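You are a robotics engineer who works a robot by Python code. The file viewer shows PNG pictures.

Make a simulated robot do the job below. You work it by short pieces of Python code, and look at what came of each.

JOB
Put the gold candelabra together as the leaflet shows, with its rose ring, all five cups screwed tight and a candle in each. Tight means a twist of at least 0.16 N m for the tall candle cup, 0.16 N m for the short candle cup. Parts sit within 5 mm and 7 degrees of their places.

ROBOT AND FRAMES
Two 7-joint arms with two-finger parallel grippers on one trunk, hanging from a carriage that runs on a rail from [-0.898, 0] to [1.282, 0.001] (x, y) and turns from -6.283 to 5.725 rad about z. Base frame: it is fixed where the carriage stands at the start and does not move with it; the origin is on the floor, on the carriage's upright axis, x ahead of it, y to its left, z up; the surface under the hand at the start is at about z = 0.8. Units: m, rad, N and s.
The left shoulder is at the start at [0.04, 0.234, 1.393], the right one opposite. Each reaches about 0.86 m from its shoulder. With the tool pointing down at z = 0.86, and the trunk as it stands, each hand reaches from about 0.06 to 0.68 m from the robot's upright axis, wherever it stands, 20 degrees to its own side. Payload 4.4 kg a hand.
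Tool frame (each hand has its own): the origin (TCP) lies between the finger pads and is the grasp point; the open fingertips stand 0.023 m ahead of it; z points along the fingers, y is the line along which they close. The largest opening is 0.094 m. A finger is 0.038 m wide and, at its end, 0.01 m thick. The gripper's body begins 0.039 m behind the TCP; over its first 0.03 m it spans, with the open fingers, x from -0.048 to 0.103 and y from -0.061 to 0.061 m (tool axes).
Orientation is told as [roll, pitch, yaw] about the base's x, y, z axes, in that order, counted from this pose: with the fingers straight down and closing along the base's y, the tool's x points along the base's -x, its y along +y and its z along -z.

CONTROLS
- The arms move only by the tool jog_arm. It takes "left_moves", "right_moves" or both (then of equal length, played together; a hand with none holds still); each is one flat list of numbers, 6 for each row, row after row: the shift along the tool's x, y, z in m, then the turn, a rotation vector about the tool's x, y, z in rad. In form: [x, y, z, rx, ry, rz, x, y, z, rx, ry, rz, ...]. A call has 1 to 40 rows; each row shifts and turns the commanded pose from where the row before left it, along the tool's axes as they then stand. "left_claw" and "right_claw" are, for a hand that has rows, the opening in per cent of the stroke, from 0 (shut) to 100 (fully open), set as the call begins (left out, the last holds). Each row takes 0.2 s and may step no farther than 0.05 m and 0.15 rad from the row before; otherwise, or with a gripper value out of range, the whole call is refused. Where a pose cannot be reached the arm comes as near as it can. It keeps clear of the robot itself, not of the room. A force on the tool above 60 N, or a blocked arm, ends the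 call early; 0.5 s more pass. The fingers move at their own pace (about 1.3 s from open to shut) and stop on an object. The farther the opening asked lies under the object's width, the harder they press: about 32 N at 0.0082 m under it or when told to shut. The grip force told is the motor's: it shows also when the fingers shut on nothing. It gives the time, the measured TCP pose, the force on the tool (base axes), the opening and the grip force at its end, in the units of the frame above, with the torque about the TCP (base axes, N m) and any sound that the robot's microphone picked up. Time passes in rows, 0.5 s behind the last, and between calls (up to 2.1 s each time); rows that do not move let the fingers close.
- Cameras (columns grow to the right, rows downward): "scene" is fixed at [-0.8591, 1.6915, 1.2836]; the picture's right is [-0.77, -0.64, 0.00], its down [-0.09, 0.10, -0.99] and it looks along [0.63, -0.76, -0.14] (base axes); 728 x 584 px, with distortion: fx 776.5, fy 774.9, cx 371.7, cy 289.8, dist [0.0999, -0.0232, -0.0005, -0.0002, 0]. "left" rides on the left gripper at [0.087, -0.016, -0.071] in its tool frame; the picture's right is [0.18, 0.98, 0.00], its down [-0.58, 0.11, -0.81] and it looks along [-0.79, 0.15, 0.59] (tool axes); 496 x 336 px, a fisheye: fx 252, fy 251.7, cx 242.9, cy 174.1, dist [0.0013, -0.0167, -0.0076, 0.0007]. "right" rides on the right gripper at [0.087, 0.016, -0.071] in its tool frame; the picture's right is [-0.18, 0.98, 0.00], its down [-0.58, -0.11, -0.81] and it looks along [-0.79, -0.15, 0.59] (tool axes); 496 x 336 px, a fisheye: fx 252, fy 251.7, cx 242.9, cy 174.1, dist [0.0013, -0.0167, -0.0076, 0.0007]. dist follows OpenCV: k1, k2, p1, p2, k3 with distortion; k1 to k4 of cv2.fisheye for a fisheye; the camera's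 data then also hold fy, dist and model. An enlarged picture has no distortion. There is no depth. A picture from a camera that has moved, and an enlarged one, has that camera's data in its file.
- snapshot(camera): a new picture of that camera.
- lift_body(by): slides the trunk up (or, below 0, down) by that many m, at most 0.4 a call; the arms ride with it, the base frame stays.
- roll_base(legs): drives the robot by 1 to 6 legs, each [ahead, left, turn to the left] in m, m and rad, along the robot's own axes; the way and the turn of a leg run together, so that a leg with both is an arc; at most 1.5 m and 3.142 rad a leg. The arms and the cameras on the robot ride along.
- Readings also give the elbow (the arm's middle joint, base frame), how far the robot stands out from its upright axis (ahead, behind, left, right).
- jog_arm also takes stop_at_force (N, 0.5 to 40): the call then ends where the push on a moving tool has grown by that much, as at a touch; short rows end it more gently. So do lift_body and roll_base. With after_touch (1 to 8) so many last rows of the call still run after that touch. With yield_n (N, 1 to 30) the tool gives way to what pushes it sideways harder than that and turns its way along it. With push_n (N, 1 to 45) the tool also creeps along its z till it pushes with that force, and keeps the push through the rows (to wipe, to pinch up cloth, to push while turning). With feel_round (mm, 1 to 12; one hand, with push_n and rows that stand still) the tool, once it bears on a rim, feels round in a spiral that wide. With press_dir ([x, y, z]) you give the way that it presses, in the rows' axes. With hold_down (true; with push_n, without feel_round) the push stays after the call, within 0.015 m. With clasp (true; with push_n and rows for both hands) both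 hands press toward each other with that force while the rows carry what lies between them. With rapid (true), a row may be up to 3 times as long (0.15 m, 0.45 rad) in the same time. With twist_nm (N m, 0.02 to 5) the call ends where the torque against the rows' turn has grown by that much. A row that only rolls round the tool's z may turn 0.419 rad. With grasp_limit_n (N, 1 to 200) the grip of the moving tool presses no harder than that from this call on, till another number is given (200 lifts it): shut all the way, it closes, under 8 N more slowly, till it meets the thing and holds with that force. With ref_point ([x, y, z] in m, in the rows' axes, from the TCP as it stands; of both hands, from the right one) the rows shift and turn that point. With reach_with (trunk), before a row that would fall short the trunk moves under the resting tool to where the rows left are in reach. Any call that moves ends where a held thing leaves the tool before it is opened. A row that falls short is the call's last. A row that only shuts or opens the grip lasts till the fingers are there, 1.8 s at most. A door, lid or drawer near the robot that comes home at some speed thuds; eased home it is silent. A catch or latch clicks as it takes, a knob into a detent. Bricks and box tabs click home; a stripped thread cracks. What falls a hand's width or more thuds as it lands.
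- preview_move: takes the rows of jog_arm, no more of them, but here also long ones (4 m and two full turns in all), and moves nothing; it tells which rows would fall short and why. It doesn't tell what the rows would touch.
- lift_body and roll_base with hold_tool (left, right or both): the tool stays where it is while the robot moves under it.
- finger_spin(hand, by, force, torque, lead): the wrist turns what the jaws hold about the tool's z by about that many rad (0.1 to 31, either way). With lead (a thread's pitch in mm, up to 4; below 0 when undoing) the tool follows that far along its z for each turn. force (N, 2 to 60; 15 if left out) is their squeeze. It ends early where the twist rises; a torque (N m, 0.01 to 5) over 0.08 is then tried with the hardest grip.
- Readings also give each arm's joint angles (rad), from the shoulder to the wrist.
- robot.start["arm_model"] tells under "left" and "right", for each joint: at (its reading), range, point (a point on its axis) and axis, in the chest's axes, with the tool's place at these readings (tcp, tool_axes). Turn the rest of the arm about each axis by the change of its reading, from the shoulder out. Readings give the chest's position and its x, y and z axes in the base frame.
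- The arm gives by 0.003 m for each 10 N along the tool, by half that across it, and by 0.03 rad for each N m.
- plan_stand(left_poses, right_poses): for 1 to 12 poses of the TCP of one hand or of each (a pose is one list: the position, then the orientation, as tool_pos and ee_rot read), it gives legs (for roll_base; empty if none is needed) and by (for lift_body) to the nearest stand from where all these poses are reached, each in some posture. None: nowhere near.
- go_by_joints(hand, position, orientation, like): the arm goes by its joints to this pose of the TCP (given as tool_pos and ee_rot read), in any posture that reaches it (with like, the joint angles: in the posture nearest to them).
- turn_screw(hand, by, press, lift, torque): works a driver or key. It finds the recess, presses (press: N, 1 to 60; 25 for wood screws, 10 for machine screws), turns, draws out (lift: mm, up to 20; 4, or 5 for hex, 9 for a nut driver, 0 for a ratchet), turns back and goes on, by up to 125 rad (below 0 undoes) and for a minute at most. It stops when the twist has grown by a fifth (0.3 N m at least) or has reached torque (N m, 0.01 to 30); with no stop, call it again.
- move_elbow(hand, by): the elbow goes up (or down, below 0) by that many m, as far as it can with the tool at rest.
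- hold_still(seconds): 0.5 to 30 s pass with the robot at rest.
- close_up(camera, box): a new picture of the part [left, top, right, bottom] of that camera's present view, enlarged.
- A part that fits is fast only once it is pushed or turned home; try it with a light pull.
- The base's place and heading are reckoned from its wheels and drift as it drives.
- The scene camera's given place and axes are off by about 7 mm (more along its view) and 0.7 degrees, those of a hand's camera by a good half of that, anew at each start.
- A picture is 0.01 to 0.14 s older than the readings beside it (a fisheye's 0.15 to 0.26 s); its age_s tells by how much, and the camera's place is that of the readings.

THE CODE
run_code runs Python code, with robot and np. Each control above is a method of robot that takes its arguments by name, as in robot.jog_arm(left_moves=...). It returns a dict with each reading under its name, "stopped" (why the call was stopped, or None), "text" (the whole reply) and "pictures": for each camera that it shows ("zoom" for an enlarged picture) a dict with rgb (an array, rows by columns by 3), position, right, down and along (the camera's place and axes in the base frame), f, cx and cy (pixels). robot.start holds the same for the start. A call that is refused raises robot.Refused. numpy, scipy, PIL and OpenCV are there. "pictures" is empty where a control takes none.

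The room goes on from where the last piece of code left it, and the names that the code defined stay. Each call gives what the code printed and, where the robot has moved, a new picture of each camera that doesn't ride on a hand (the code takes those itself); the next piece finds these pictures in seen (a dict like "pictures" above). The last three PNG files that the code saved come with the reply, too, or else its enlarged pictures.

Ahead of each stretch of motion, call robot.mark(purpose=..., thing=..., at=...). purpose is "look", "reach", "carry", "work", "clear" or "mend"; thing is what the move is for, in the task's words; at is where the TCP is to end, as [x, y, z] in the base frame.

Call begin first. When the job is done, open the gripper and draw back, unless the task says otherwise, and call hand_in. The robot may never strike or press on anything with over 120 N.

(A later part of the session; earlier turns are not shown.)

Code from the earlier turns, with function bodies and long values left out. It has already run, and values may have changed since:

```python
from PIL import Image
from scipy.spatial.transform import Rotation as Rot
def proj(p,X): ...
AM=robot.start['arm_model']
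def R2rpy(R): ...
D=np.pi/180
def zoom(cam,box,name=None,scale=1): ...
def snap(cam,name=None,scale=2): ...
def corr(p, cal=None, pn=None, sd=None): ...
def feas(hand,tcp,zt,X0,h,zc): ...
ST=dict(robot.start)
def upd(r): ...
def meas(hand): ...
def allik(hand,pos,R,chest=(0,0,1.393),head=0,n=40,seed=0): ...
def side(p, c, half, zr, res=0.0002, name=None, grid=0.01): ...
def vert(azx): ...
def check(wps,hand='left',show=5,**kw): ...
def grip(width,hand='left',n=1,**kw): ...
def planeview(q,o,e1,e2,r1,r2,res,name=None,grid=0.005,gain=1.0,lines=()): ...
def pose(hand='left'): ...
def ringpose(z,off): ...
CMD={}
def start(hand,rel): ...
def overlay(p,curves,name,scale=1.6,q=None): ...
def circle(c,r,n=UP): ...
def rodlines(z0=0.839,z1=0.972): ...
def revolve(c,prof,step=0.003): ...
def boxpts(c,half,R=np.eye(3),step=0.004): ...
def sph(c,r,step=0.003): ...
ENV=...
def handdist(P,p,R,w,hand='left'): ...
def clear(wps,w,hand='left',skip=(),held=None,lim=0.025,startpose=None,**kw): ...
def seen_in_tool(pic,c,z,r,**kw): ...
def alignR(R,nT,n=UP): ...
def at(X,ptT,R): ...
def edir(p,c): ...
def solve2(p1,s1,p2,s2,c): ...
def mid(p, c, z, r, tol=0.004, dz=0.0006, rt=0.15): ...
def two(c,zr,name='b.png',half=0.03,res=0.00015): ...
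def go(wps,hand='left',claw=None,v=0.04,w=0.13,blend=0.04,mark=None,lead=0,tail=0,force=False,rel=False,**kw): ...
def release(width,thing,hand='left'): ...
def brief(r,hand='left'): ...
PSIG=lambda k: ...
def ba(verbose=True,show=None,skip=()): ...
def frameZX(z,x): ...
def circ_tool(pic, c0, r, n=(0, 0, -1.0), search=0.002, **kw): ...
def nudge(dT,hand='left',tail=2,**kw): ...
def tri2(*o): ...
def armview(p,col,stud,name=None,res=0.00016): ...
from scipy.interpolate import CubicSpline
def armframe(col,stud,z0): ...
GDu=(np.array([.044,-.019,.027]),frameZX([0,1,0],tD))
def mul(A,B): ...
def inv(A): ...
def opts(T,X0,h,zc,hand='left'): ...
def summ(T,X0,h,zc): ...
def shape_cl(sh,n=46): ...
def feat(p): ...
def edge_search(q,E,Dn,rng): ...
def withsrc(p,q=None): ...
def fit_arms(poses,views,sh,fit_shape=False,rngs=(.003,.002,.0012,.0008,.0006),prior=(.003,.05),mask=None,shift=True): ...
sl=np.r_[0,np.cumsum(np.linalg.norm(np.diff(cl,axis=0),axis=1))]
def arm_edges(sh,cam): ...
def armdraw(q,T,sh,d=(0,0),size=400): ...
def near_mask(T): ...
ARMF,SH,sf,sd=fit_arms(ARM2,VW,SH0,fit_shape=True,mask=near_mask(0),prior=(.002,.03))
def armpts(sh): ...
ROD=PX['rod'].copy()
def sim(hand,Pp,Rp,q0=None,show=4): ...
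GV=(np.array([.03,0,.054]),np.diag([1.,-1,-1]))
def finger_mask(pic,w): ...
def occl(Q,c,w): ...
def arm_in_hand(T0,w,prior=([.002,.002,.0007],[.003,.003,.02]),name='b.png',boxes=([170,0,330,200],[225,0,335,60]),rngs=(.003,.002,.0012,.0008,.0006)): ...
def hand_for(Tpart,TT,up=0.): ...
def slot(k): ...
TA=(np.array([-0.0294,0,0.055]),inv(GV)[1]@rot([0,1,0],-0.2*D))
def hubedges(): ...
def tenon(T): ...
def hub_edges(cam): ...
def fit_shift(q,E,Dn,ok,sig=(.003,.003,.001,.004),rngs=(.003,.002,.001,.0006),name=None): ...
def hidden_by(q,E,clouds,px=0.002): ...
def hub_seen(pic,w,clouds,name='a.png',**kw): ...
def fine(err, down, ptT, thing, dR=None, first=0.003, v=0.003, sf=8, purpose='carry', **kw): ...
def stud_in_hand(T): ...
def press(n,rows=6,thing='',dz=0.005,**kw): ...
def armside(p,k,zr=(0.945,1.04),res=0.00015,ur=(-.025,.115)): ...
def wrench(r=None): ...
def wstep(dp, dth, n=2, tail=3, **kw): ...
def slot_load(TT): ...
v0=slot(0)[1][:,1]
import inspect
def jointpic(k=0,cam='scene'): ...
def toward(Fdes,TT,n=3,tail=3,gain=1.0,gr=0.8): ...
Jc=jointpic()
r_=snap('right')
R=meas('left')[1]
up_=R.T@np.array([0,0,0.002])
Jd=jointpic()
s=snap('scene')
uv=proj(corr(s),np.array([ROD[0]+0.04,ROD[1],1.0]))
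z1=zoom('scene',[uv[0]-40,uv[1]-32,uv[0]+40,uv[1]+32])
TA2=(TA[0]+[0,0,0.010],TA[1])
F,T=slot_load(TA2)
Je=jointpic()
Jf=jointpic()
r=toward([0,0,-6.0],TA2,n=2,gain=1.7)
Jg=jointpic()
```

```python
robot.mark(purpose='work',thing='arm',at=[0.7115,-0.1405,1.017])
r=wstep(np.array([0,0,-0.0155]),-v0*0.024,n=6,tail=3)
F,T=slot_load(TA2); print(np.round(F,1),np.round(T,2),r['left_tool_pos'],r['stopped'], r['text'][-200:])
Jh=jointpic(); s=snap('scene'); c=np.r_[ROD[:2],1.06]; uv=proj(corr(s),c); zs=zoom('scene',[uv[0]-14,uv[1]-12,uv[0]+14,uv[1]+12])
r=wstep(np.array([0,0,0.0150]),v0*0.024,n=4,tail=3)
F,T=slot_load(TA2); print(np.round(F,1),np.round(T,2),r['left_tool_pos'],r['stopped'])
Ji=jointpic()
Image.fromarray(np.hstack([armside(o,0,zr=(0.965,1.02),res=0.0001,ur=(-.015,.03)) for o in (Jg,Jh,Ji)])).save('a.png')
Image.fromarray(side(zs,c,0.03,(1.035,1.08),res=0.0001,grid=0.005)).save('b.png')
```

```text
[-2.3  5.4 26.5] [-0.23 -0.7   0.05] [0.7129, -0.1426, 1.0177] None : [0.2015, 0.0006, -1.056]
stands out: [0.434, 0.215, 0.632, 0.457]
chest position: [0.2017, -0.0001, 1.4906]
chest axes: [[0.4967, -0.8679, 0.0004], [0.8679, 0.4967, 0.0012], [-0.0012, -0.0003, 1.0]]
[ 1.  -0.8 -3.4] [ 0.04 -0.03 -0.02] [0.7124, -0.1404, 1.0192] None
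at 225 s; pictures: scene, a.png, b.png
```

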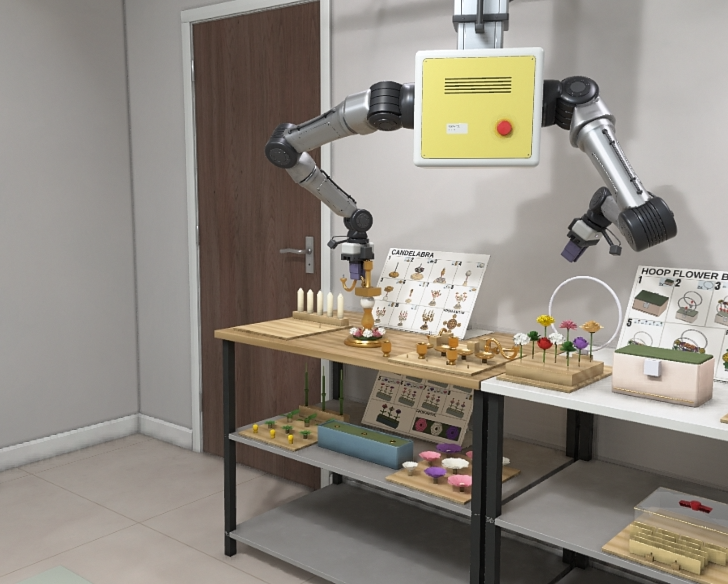

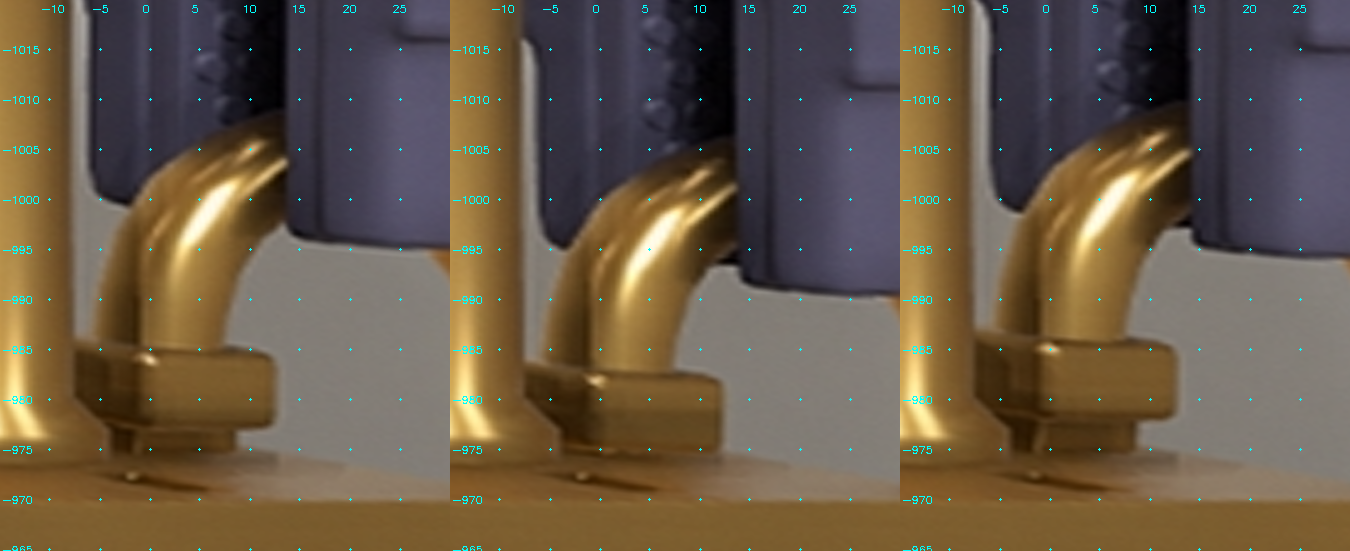

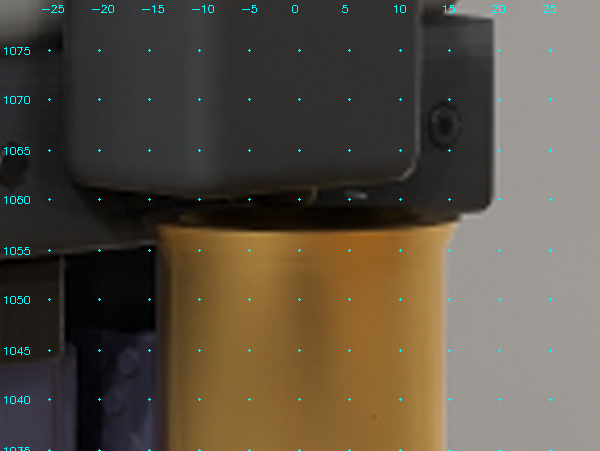

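```python
src=inspect.getsource(handdist).replace("'cam':cap(","'box':bx((-.037,0,-.066),(.013,.017,.021)),'cam':cap(")
exec(src)
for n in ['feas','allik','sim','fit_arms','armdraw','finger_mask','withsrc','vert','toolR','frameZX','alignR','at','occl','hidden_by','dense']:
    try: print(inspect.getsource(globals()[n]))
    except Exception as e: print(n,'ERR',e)
print(ARMF); print(ENV.keys()); print(GV); print(GDu if 'GDu' in globals() else None)
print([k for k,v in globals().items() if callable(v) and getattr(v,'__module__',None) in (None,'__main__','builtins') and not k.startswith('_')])
```

```text
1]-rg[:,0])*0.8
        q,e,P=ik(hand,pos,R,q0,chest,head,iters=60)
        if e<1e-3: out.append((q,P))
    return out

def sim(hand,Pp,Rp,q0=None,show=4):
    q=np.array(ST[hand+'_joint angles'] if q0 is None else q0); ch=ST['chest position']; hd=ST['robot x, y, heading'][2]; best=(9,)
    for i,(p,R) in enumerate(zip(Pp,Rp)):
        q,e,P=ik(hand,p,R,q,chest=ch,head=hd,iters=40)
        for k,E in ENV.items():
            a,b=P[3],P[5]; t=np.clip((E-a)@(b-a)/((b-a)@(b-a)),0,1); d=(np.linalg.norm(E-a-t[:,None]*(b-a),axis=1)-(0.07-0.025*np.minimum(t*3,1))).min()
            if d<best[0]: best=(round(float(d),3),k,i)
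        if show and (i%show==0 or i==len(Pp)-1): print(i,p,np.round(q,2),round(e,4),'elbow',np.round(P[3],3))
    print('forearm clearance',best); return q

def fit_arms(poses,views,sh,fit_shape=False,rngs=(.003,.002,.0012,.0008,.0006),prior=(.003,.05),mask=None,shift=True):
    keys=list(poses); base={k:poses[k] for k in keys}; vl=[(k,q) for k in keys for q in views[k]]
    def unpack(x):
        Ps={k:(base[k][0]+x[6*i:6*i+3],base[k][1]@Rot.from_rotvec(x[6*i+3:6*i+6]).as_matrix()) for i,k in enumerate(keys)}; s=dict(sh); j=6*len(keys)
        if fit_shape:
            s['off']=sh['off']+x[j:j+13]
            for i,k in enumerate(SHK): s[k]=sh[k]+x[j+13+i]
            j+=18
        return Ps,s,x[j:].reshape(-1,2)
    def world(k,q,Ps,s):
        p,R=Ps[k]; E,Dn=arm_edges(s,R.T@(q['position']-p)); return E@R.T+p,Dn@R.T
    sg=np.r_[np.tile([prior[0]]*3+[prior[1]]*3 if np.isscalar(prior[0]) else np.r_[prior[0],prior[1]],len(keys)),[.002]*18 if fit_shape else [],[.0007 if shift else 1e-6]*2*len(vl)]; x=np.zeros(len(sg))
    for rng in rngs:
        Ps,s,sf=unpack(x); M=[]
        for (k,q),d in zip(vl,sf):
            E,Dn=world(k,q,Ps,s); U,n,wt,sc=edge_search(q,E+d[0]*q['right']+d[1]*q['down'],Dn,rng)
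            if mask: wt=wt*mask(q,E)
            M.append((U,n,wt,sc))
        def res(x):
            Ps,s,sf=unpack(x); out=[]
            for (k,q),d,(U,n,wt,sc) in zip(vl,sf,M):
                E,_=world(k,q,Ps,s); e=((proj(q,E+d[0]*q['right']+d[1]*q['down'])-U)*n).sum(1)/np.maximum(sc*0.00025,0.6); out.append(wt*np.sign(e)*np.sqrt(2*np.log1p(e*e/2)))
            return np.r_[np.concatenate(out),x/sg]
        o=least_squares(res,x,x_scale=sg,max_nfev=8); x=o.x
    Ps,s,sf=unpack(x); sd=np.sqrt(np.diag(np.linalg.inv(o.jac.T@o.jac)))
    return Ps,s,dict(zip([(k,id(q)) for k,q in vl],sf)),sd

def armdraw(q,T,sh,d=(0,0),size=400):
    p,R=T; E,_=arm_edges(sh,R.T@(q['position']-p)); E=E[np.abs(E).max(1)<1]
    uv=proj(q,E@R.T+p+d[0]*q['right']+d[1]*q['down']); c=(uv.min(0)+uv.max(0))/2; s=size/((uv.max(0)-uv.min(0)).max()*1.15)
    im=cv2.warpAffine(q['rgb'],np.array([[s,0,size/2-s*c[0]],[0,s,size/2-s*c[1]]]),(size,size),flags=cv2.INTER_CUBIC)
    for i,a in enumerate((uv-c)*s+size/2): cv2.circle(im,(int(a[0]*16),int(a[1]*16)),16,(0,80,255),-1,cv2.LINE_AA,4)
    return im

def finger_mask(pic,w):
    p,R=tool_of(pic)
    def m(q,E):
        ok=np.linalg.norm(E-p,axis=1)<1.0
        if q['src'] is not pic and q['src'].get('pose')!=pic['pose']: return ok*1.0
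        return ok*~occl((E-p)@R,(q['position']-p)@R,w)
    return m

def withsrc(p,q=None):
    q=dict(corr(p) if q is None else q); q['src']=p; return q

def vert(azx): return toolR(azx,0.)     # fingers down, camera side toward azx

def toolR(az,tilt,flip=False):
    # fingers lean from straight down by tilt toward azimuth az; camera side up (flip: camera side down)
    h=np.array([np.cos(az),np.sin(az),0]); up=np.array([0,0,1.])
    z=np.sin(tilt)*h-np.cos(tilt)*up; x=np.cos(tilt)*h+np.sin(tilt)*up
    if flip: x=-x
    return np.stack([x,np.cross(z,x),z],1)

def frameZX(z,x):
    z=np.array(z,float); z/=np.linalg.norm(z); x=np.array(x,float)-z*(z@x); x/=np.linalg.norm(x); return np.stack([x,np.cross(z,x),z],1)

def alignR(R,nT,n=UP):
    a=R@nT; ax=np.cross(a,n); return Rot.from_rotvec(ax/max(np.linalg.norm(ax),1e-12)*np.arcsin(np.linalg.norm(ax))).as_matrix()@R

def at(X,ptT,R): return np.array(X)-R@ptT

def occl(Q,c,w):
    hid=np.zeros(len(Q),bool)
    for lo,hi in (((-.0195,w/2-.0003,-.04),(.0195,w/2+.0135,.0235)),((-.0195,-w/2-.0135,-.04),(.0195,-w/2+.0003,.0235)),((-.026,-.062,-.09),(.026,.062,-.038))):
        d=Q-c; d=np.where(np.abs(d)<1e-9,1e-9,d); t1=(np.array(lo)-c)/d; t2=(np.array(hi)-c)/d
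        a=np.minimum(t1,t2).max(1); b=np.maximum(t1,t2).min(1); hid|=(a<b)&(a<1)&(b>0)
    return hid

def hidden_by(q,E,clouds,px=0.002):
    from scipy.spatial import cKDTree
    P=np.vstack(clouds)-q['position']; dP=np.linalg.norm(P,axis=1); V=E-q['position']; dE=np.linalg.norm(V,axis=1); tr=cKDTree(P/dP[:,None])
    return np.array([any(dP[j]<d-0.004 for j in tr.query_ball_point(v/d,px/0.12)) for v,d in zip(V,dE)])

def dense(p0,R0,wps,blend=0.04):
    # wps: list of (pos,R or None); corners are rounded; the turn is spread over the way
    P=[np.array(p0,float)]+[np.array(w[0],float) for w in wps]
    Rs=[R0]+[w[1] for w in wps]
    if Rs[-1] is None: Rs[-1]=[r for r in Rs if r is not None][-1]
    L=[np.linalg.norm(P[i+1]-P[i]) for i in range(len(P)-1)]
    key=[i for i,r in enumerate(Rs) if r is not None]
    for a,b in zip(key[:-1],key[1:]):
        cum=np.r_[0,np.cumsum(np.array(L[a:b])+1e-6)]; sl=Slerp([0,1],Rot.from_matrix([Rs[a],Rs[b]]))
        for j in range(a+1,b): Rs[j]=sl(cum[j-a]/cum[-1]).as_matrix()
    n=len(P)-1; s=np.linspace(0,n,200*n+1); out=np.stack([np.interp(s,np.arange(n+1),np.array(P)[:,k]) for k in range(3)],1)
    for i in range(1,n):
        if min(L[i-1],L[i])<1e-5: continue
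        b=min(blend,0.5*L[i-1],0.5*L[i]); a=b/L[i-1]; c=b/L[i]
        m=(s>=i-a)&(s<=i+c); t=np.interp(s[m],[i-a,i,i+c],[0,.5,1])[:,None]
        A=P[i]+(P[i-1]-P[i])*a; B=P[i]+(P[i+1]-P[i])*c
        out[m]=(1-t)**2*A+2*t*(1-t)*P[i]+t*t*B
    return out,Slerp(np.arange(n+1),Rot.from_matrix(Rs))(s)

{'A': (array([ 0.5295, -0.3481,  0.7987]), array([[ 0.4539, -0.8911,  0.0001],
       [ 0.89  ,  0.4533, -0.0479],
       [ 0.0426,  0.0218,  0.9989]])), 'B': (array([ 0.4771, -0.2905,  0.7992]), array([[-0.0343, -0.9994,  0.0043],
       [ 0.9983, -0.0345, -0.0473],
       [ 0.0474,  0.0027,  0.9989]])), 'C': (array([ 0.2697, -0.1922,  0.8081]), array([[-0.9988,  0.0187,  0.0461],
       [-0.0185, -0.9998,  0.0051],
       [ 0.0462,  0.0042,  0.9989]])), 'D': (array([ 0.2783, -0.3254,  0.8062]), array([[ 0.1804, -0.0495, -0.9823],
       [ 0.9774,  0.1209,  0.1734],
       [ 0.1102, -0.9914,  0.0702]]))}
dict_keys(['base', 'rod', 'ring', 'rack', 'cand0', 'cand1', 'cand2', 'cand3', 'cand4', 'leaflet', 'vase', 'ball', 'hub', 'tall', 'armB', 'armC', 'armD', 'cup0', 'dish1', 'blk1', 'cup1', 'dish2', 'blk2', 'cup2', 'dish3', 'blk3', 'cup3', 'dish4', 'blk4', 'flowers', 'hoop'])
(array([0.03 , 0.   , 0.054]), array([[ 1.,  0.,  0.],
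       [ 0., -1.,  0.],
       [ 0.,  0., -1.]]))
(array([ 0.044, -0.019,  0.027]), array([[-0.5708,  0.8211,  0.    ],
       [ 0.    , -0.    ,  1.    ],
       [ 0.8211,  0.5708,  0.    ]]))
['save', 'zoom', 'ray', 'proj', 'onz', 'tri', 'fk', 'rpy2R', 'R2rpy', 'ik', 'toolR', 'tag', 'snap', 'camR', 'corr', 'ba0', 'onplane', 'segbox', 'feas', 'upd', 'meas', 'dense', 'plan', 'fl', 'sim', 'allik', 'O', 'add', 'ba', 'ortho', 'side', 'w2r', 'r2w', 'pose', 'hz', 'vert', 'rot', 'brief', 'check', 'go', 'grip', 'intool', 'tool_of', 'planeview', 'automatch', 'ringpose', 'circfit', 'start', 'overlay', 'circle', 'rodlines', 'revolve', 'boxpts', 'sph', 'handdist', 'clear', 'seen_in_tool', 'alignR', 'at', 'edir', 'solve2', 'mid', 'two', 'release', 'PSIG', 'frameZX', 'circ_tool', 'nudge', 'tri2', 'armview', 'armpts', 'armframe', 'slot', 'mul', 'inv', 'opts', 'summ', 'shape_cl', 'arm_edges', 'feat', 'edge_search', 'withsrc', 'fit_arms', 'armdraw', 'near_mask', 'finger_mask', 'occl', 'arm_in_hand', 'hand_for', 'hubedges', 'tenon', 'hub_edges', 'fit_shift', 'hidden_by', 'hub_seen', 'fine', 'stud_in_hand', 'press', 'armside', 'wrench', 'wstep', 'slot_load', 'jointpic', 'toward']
at 225 s; pictures: none, as the robot has not moved
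```

```python
cl=shape_cl(SH); print(np.round(np.array(cl[0] if isinstance(cl,tuple) else cl)*1000,1)[::4])
```

```text
[[ 0.5  0.  31.9]
 [ 5.9  0.  42.8]
 [16.6  0.  48.1]
 [27.6  0.  45.1]
 [35.8  0.  37. ]
 [41.7  0.  26.9]
 [47.3  0.  16.3]
 [55.1  0.   7.1]
 [65.4  0.   1.8]
 [76.   0.   2.7]
 [84.8  0.   8.2]
 [90.6  0.  17.3]]
at 225 s; pictures: none, as the robot has not moved
```

```python
C,Tn=shape_cl(SH,200); C2=C[:,[0,2]]
# narrowest slab over the 38 mm of the pads
best=[]
for s0 in np.arange(-0.006,0.0061,0.002):
  for ang in np.arange(110,140,0.5):
    t=np.array([np.cos(ang*D),np.sin(ang*D)]); n=np.array([t[1],-t[0]]); c0=np.array([.044,.0225])+s0*t
    a=(C2-c0)@t; b=(C2-c0)@n; m=(np.abs(a)<0.0185)&(np.abs(b)<0.012)
    best.append((s0,b[m].max()-b[m].min(),ang,*(c0+n*(b[m].max()+b[m].min())/2)))
best=np.array(best)
for s0 in np.unique(best[:,0]): b=best[best[:,0]==s0]; print(np.round(b[b[:,1].argmin()]*[1000,1000,1,1000,1000],1))
r_=snap('right'); s=snap('scene'); TD=ARMF['D']; cD=TD[0]+TD[1]@[.045,0,.025]
print(cD, proj(corr(r_),cD), proj(corr(s),cD))
Image.fromarray(r_['rgb']).resize((992,672)).save('a.png')
uv=proj(corr(s),cD); zs=zoom('scene',[uv[0]-40,uv[1]-30,uv[0]+40,uv[1]+30]); Image.fromarray(zs['rgb']).save('b.png')
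```

```text
Traceback (most recent call last):
  File "code117", line 1, in <module>
    C,Tn=shape_cl(SH,200); C2=C[:,[0,2]]
         ~~~~~~~~^^^^^^^^
  File "code86", line 4, in shape_cl
    c=cl.copy(); c[-1,0]=sh['us']; t=np.gradient(c,axis=0); t/=np.linalg.norm(t,axis=1)[:,None]; o=sh['off'].copy(); o[0]=0; o[-1]=0
      ^^^^^^^
AttributeError: 'tuple' object has no attribute 'copy'
at 225 s; pictures: none, as the robot has not moved
```

```python
Ps_=cl[0][:,[0,2]]; s_=np.linspace(0.003,sl[-1]-0.003,46)
B_=CubicSpline(sl,np.eye(len(sl)))(s_); cl=np.linalg.lstsq(B_,Ps_,rcond=None)[0]; SH=dict(SH); SH['off']=np.zeros(13)
print(np.round(cl*1000,1).T, np.abs(shape_cl(SH)[0][:,[0,2]]-Ps_).max())
C,Tn=shape_cl(SH,200); C2=C[:,[0,2]]
best=[]
for s0 in np.arange(-0.006,0.0061,0.002):
  for ang in np.arange(110,140,0.5):
    t=np.array([np.cos(ang*D),np.sin(ang*D)]); n=np.array([t[1],-t[0]]); c0=np.array([.044,.0225])+s0*t
    a=(C2-c0)@t; b=(C2-c0)@n; m=(np.abs(a)<0.0185)&(np.abs(b)<0.012)
    best.append((s0,b[m].max()-b[m].min(),ang,*(c0+n*(b[m].max()+b[m].min())/2)))
best=np.array(best)
for s0 in np.unique(best[:,0]): b=best[best[:,0]==s0]; print(np.round(b[b[:,1].argmin()]*[1000,1000,1,1000,1000],1))
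r_=snap('right'); s=snap('scene'); TD=ARMF['D']; cD=TD[0]+TD[1]@[.045,0,.025]
print(cD, proj(corr(r_),cD), proj(corr(s),cD))
Image.fromarray(r_['rgb']).resize((992,672)).save('a.png')
uv=proj(corr(s),cD); zs=zoom('scene',[uv[0]-40,uv[1]-30,uv[0]+40,uv[1]+30]); Image.fromarray(zs['rgb']).save('b.png')
```

```text
[[-0.   2.5  9.7 21.  30.  39.  45.9 55.6 64.  70.4 79.2 87.5 92.4]
 [29.  37.5 46.  47.9 43.3 32.  18.6  6.6  2.   1.7  3.9 11.4 22.5]] 6.245004513516506e-17
[ -6.    2.8 126.   47.8  17.8]
[ -4.    2.3 124.5  46.5  19.4]
[ -2.    1.9 123.5  45.3  21. ]
[  0.    1.5 122.5  44.2  22.6]
[  2.    1.2 121.5  43.1  24.3]
[  4.    1.1 121.   42.   26. ]
[  6.    1.5 122.   40.9  27.6]
[ 0.2619 -0.277   0.8129] [261.7699 -27.8188] [504.7259 349.8495]
at 225 s; pictures: a.png, b.png
```

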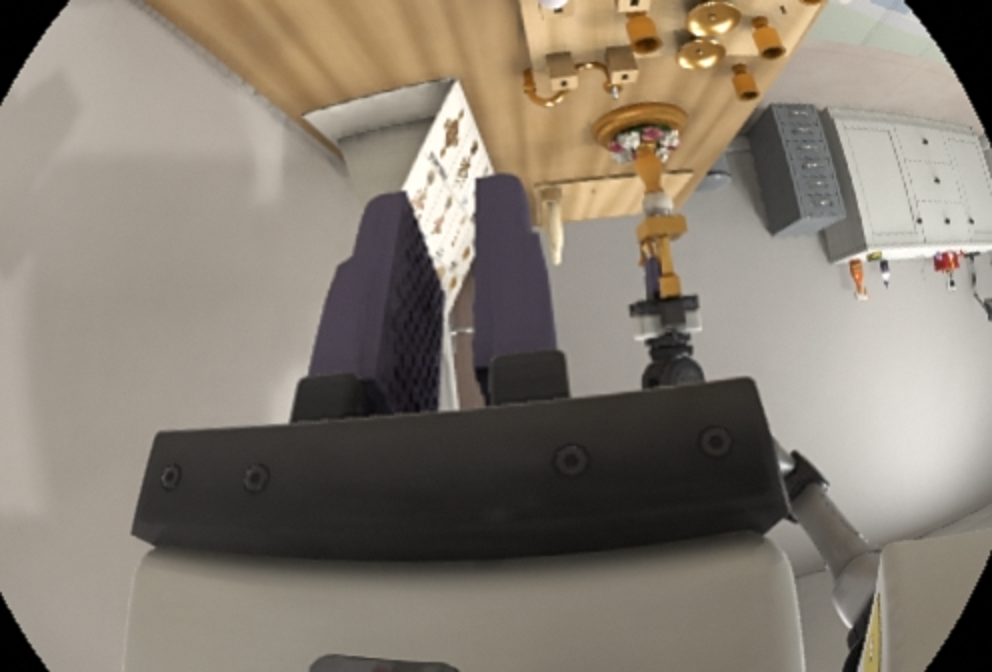

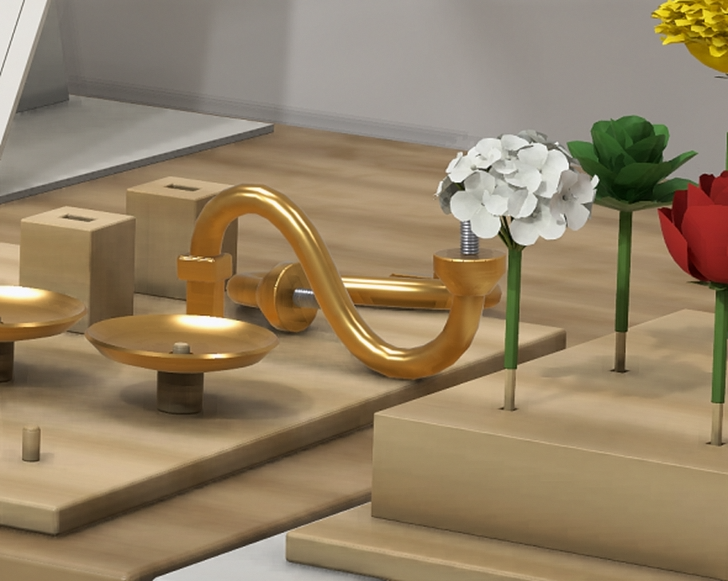

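```python
GA=(np.array([-0.001,0,0.]),Rot.from_euler('y',2.2*D).as_matrix())   # true peg frame in the fitted frame
def seated(k,up=0.): T=slot(k); return mul((T[0]+[0,0,up],T[1]),inv(GA))   # fitted frame of an arm that sits upright in slot k
ang=121.3*D; GDu=(np.array([.0425,-.019,.0252]),frameZX([0,1,0],[np.cos(ang),0,np.sin(ang)]))
ch=ST['chest position']; hd=ST['robot x, y, heading'][2]
def sols(T,n=30):
    S=allik('left',T[0],T[1],chest=ch,head=hd,n=n); return S
HD=mul(ARMF['D'],GDu)
print('pick D',HD[0],np.round(R2rpy(HD[1])/D), feas('left',HD[0],HD[1][:,2],0.2,hd,ch[2]))
for q,P in sols(HD)[:6]: print('   ',np.round(q,2),np.round(P[3],2))
for k in (2,3,1):
    H=mul(seated(k),GDu); print(k,H[0],'turn',Rot.from_matrix(H[1]@HD[1].T).magnitude()/D,feas('left',H[0],H[1][:,2],0.2,hd,ch[2]))
    for q,P in sols(H)[:6]: print('   ',np.round(q,2),np.round(P[3],2))
print(AM['left']['range'])
```

```text
pick D [ 0.2622 -0.2817  0.8315] [ 8.  0. 21.] 16
    [ 0.25 -0.12 -1.11  0.98 -2.85  1.28 -0.71] [ 0.41 -0.05  1.14]
    [-0.02 -0.4  -0.37  0.98 -0.36 -1.27  1.97] [ 0.3  -0.02  1.15]
    [-0.02 -0.4  -0.37  0.98 -0.36 -1.27  1.97] [ 0.3  -0.02  1.15]
    [-0.02 -0.4  -0.37  0.98 -0.36 -1.27  1.97] [ 0.3  -0.02  1.15]
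    [ 0.25 -0.12 -1.12  0.98 -2.84  1.28 -0.71] [ 0.41 -0.05  1.14]
    [ 0.06 -0.28 -0.64  0.98 -0.12 -1.31  2.14] [ 0.34 -0.02  1.14]
2 [ 0.6071 -0.1114  0.9806] turn 125.6653539439745 32
    [-0.04 -0.36  1.15  1.53 -1.75  1.73 -1.37] [0.33 0.03 1.13]
    [ 0.04 -0.38  1.27  1.53  1.31 -1.82  1.75] [0.34 0.   1.13]
    [-0.43  0.69 -0.41  1.53  0.14  0.73 -2.28] [0.58 0.28 1.21]
    [-0.26  0.87 -0.79  1.53  0.6   0.82 -2.61] [0.64 0.25 1.24]
    [-0.49  0.52 -0.16  1.53 -0.28  0.74 -1.98] [0.52 0.28 1.19]
    [-0.08  0.95 -1.09  1.53 -2.3  -0.92  0.38] [0.67 0.23 1.25]
3 [ 0.6418 -0.1956  0.9806] turn 170.52803387209397 17
    [ 0.07  0.38 -0.88  1.4   1.95  1.72  2.57] [0.55 0.1  1.14]
    [-0.18 -0.29  0.16  1.4  -2.16 -0.92 -0.49] [0.32 0.06 1.13]
    [-0.04  0.28 -0.66  1.4  -1.36 -1.57 -0.62] [0.5  0.11 1.13]
    [-0.11  0.16 -0.46  1.4  -1.53 -1.42 -0.64] [0.46 0.11 1.12]
    [ 0.25  0.47 -1.21  1.4  -0.93 -1.91 -0.46] [0.6  0.07 1.16]
    [-0.18 -0.29  0.17  1.4  -2.17 -0.91 -0.48] [0.32 0.06 1.13]
1 [ 0.6913 -0.0768  0.9806] turn 86.51504191600262 0
    [ 0.64  0.7  -1.64  0.57 -0.49  2.01 -2.12] [0.7  0.03 1.24]
    [ 0.64  0.7  -1.64  0.57  2.65 -2.01  1.02] [0.7  0.03 1.24]
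    [ 0.64  0.7  -1.64  0.57 -0.49  2.01 -2.12] [0.7  0.03 1.24]
    [ 0.64  0.7  -1.64  0.57 -0.49  2.01 -2.12] [0.7  0.03 1.24]
    [ 0.64  0.7  -1.64  0.57  2.65 -2.01  1.02] [0.7  0.03 1.24]
    [ 0.64  0.7  -1.66  0.57 -0.48  2.01 -2.12] [0.7  0.03 1.24]
[[-1.15192, 2.96706], [-0.40143, 2.56563], [-2.56563, 2.56563], [0.03491, 2.51327], [-2.86234, 2.86234], [-2.00713, 2.00713], [-3.00197, 3.00197]]
at 225 s; pictures: none, as the robot has not moved
```

```python
ARMP=armpts(SH)
def cloud(T): return ARMP@T[1].T+T[0]
ENV['armA']=cloud(seated(0))
TCw=ARMF['C']; azC=np.arctan2(TCw[1][1,0],TCw[1][0,0])
HC=(TCw[0]+TCw[1]@[.03,0,.055],vert(azC+np.pi)); print(HC[0],azC/D)
p0,R0=pose()
wps=[(p0+[0,0,0.085],R0),(np.array([0.56,-0.15,1.115]),None),(HC[0]+[0.03,0,0.13],HC[1]),(HC[0]+[0,0,0.045],HC[1])]
check(wps); clear(wps,0.028,skip=('armA',))
clear([(HC[0],HC[1])],0.028,startpose=(HC[0]+[0,0,0.045],HC[1]))
TC=mul(inv(HC),TCw); H3=hand_for(seated(3),TC); print(H3[0],R2rpy(H3[1])/D)
clear([(H3[0],H3[1])],0.02,startpose=(H3[0]+[0,0,0.06],H3[1]))
```

```text
[ 0.2423 -0.1925  0.8644] -178.93831921474475
0 [ 0.7113 -0.1419  1.019 ] [ 1.14  1.1  -1.99  1.83  1.07 -0.88 -1.23] 0.0 elbow [0.788 0.089 1.4  ]
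5 [ 0.6273 -0.1464  1.1101] [ 1.25  1.13 -1.95  2.2   1.02 -1.14 -0.94] 0.0 elbow [0.793 0.092 1.423]
10 [ 0.4428 -0.1673  1.0659] [ 1.03  0.66 -1.94  2.24  0.78 -1.35 -0.35] 0.0 elbow [ 0.733 -0.048  1.321]
15 [ 0.2717 -0.1917  0.9811] [ 0.78  0.18 -1.95  1.87  0.66 -1.41 -0.14] 0.0 elbow [ 0.582 -0.122  1.218]
18 [ 0.2423 -0.1925  0.9094] [ 0.67  0.08 -1.99  1.6   0.6  -1.28 -0.19] 0.0 elbow [ 0.536 -0.113  1.191]
forearm clearance (0.081, 'tall', 0)
18 every row is in reach
clear(mm) of 81: {'tall': (4.0, 'rail', 0), 'hub': (20.4, 'f-', 0)}
clear(mm) of 9: {'armC': (9.4, 'f+', 8), 'armD': (14.7, 'f+', 8)}
[ 0.662  -0.1838  1.0098] [ -0.2426   0.4457 -95.4612]
clear(mm) of 11: {'tall': (7.2, 'rail', 8), 'hub': (11.4, 'f+', 10), 'armA': (23.2, 'f+', 10)}
at 225 s; pictures: scene
```

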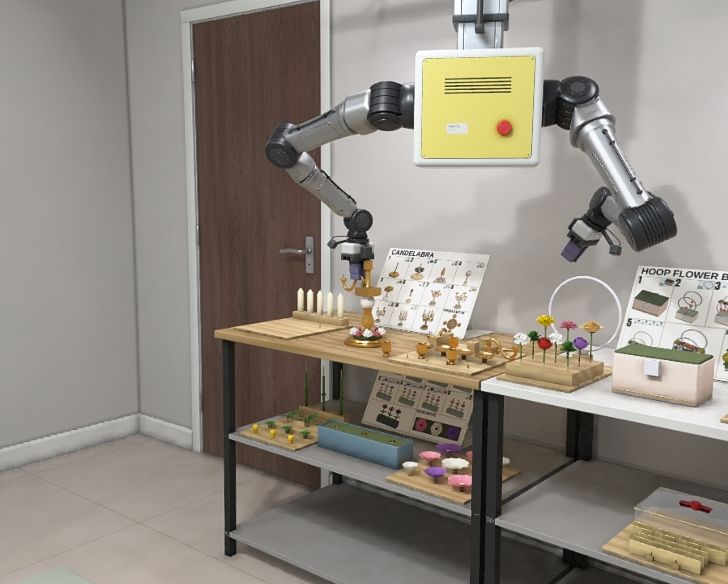

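```python
robot.mark(purpose='carry',thing='arm',at=[0.712,-0.1405,1.0165])
r=wstep(np.array([0,0,-0.0045]),-v0*0.002,n=2,tail=0); print(r['left_ft_force'])
release(0.028,'arm')
HC=(TCw[0]+TCw[1]@[.032,0,.055],vert(azC+np.pi))
p0,R0=pose()
wps=[(p0+[0.003,0,0.09],R0),(np.array([0.56,-0.15,1.115]),None),(HC[0]+[0.03,0,0.13],HC[1]),(HC[0]+[0,0,0.045],HC[1])]
r=go(wps,mark=('reach','arm'),tail=2)
L=snap('left'); Image.fromarray(L['rgb']).resize((992,672)).save('a.png')
s=snap('scene'); uv=proj(corr(s),np.array([ROD[0]+0.04,ROD[1],1.0])); z1=zoom('scene',[uv[0]-40,uv[1]-32,uv[0]+40,uv[1]+32]); Image.fromarray(armside(z1,0,zr=(0.945,1.03))).save('b.png')
```

```text
[0.9, 0.0, 5.5]
t 226.9 stop:  | p [ 0.7122 -0.1405  1.0197] rpy [  0.1   0.1 174.5] F [-0.1, -0.2, -0.1] T [0.03, -0.03, 0.01] w 0.0277 0.0 
   q [1.147, 1.101, -1.99, 1.831, 1.08, -0.881, -1.236] elbow [0.7878, 0.0899, 1.3984] chest z 1.4922
    {'left_mean force': [-0.34, 0.34, 0.11]}
t 231.0 stop:  | p [ 0.2394 -0.1935  0.9079] rpy [  -0.1   -0.1 -178.8] F [0.5, 0.1, -1.0] T [-0.01, 0.02, 0.01] w 0.0277 0.0 
   q [0.656, 0.079, -1.972, 1.593, 0.595, -1.286, -0.204] elbow [0.5331, -0.1072, 1.1861] chest z 1.4926
    {'left_mean force': [-0.47, 0.0, -0.27]}
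   off aim mm [-0.9 -1.  -1.6] mrad [1.7 2.3 3. ]
at 231 s; pictures: scene, a.png, b.png
```

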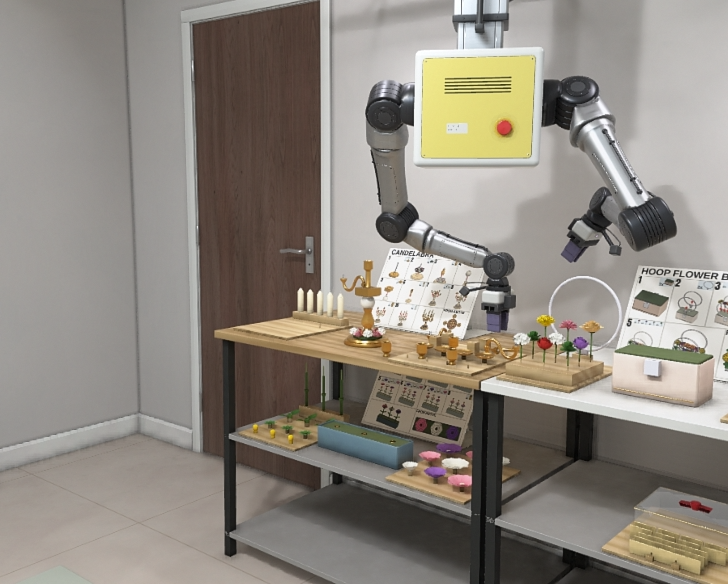

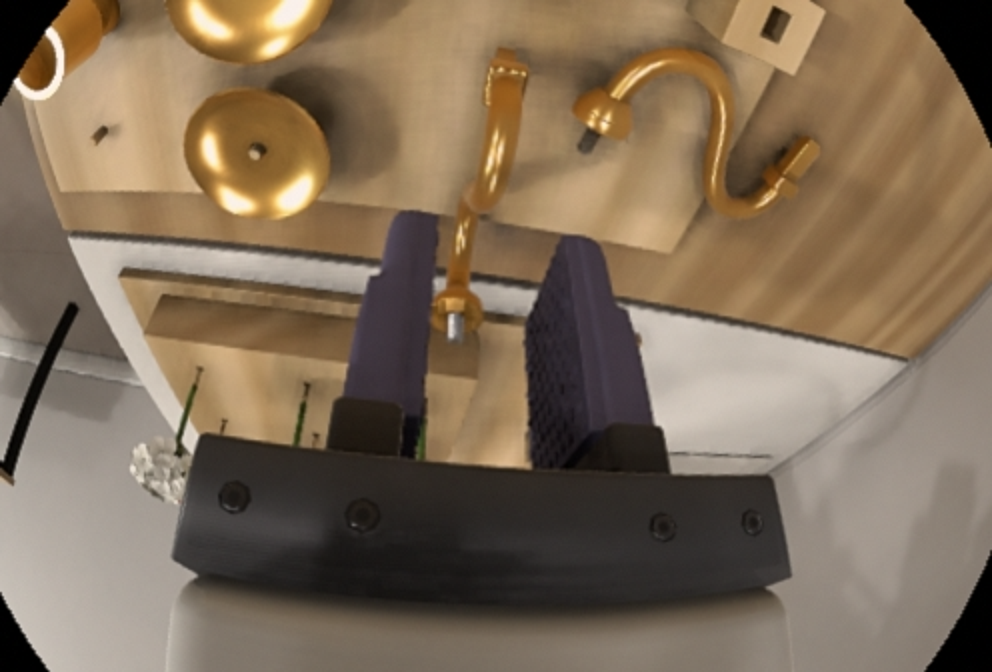

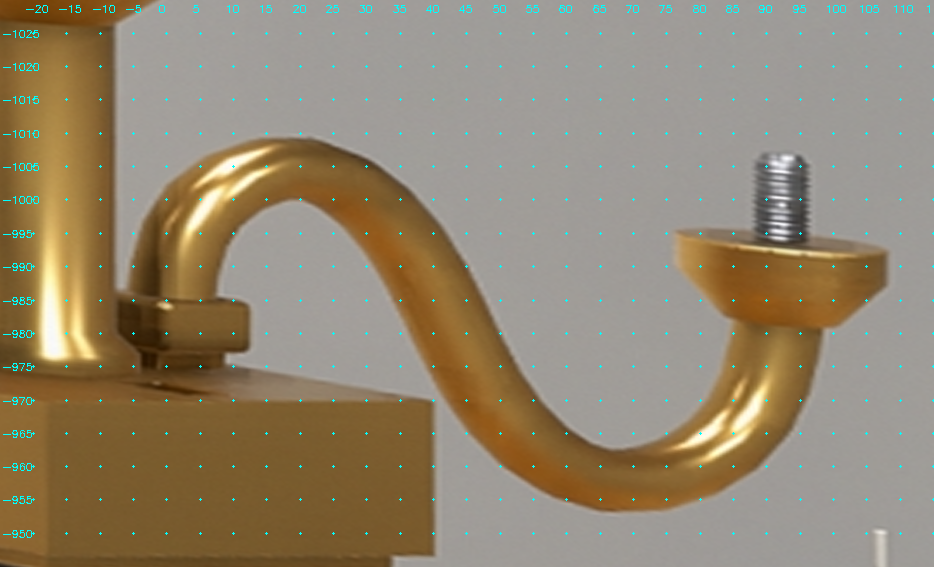

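```python
def zoom_on(cam,P,pad=6,pic=None):
    pic=snap(cam) if pic is None else pic; uv=proj(corr(pic),P); lo=uv.min(0)-pad; hi=uv.max(0)+pad; h,w=pic['rgb'].shape[:2]
    return zoom(cam,[max(lo[0],0),max(lo[1],0),min(hi[0],w),min(hi[1],h)])
zC=zoom_on('left',cloud(ARMF['C'])); zD=zoom_on('left',cloud(ARMF['D'])); sC=zoom_on('scene',cloud(ARMF['C']))
vw={'C':[withsrc(zC),withsrc(sC)],'D':[withsrc(zD)]}
F_,_,sf,sd=fit_arms({'C':ARMF['C']},{'C':vw['C']},SH,mask=finger_mask(zC,0.028),prior=([.003,.003,.001],[.01,.01,.03]))
TCn=F_['C']; print('C change',np.round((TCn[0]-ARMF['C'][0])*1000,1),np.round(Rot.from_matrix(ARMF['C'][1].T@TCn[1]).as_rotvec()/D,2),[np.round(a*1000,1) for a in sf.values()])
im=[armdraw(q,TCn,SH,sf[('C',id(q))],size=600) for q in vw['C']]
F_,_,sf,sd=fit_arms({'D':ARMF['D']},{'D':vw['D']},SH,mask=finger_mask(zD,0.028),prior=([.003,.003,.001],[.02,.03,.02]),shift=False)
TDn=F_['D']; print('D change',np.round((TDn[0]-ARMF['D'][0])*1000,1),np.round(Rot.from_matrix(ARMF['D'][1].T@TDn[1]).as_rotvec()/D,2))
Image.fromarray(np.hstack(im)).save('a.png')
q=vw['D'][0]; Image.fromarray(np.hstack([armdraw(q,TDn,SH,size=700)])).save('b.png')
Image.fromarray(planeview(q,TDn[0],TDn[1][:,0],-TDn[1][:,2],(-.015,.11),(-.06,.01),0.00012)).save('c.png')
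p,R=pose(); print('C in tool',mul(inv((p,R)),TCn))
```

```text
C change [-1.  -0.2 -0.8] [-0.16  0.01  0.11] [array([0.1, 0.1]), array([-0.8, -0.2])]
D change [-0.8 -0.4 -1.4] [ 1.05  0.03 -0.54]
C in tool (array([ 0.0295, -0.0003,  0.1005]), array([[-0.999 , -0.0009,  0.0437],
       [-0.0011,  1.    , -0.003 ],
       [-0.0437, -0.003 , -0.999 ]]))
at 231 s; pictures: a.png, b.png, c.png
```

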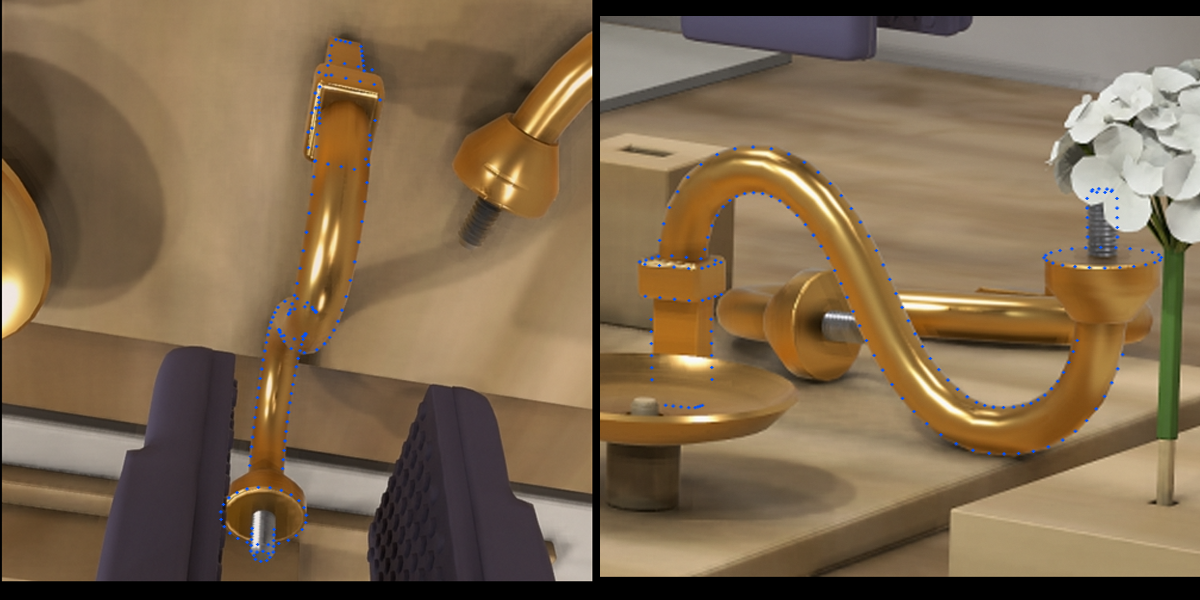

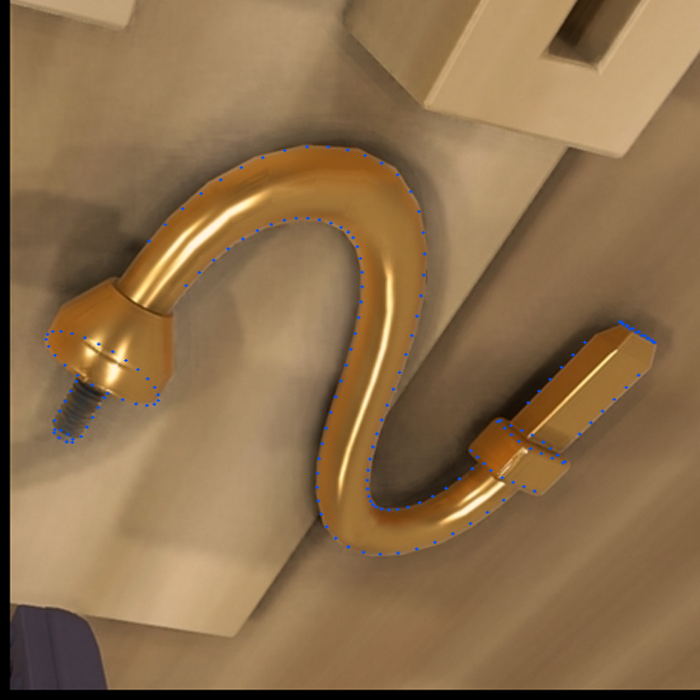

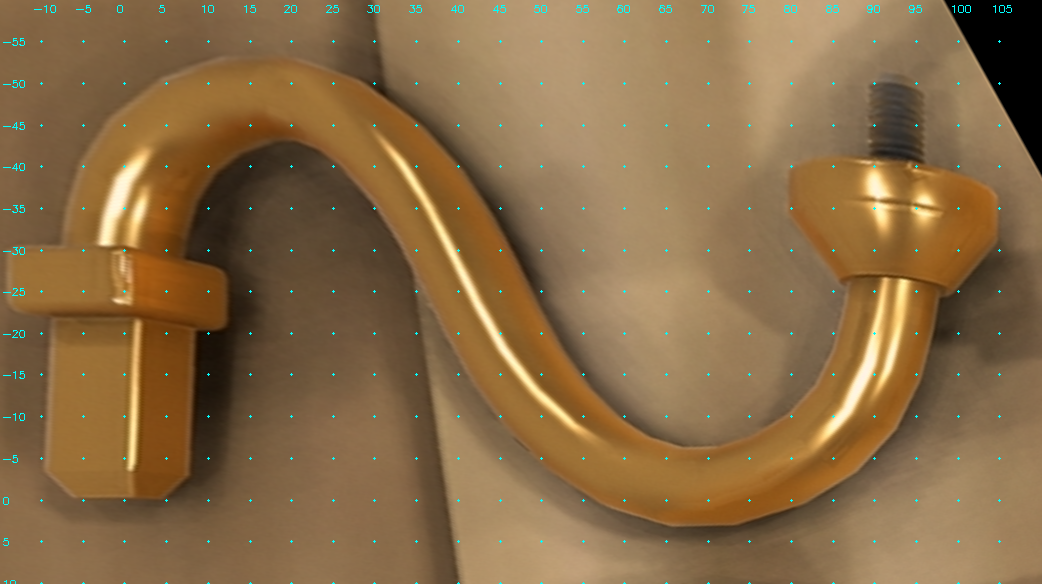

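```python
ARMF['C']=TCn; ARMF['D']=TDn; ENV['armD']=cloud(TDn)
HC=(TCn[0]+TCn[1]@[.032,0,.055],R)
r=go([HC],v=0.02,rel=True,mark=('reach','arm'),tail=0)
r=grip(0.0,n=1,grasp_limit_n=30)
Hn=pose(); TC0=mul(inv(Hn),TCn); print(TC0)
L=snap('left'); Image.fromarray(L['rgb']).resize((992,672)).save('a.png')
TC0=(TC0[0]*[1,0,1],TC0[1])
TC=arm_in_hand(TC0,0.009,prior=([.002,.001,.0007],[.01,.005,.02]),boxes=([215,0,325,110],[200,60,310,200]))
```

```text
t 232.2 stop:  | p [ 0.238  -0.1942  0.8646] rpy [  -0.1   -0.2 -178.8] F [0.1, -0.4, 0.3] T [0.0, -0.02, -0.04] w 0.0277 0.1 
   q [0.611, 0.045, -2.002, 1.433, 0.581, -1.175, -0.241] elbow [0.5154, -0.1017, 1.176] chest z 1.4922
   off aim mm [-1.2 -1.3  0.9] mrad [0.1 0.9 0.1]
t 233.2 stop:  | p [ 0.238  -0.1941  0.8645] rpy [  -0.1   -0.2 -178.8] F [-0.3, 0.0, -0.5] T [-0.01, -0.03, 0.01] w 0.0089 32.2 
   q [0.609, 0.045, -2.002, 1.431, 0.581, -1.175, -0.241] elbow [0.5154, -0.1017, 1.176] chest z 1.4922
    {'left_mean force': [0.09, 0.09, 0.04]}
(array([ 0.0309, -0.0009,  0.0572]), array([[-0.9991, -0.0011,  0.0428],
       [-0.0012,  1.    , -0.0031],
       [-0.0428, -0.0031, -0.9991]]))
arm in hand [0.029  0.0007 0.0559] change mm [-1.9  0.7 -1.2] deg [ 0.1   0.48 -0.02] sd [0.2 0.1 0.3 3.2 3.9 4.1]
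at 233 s; pictures: scene, a.png, b.png
```

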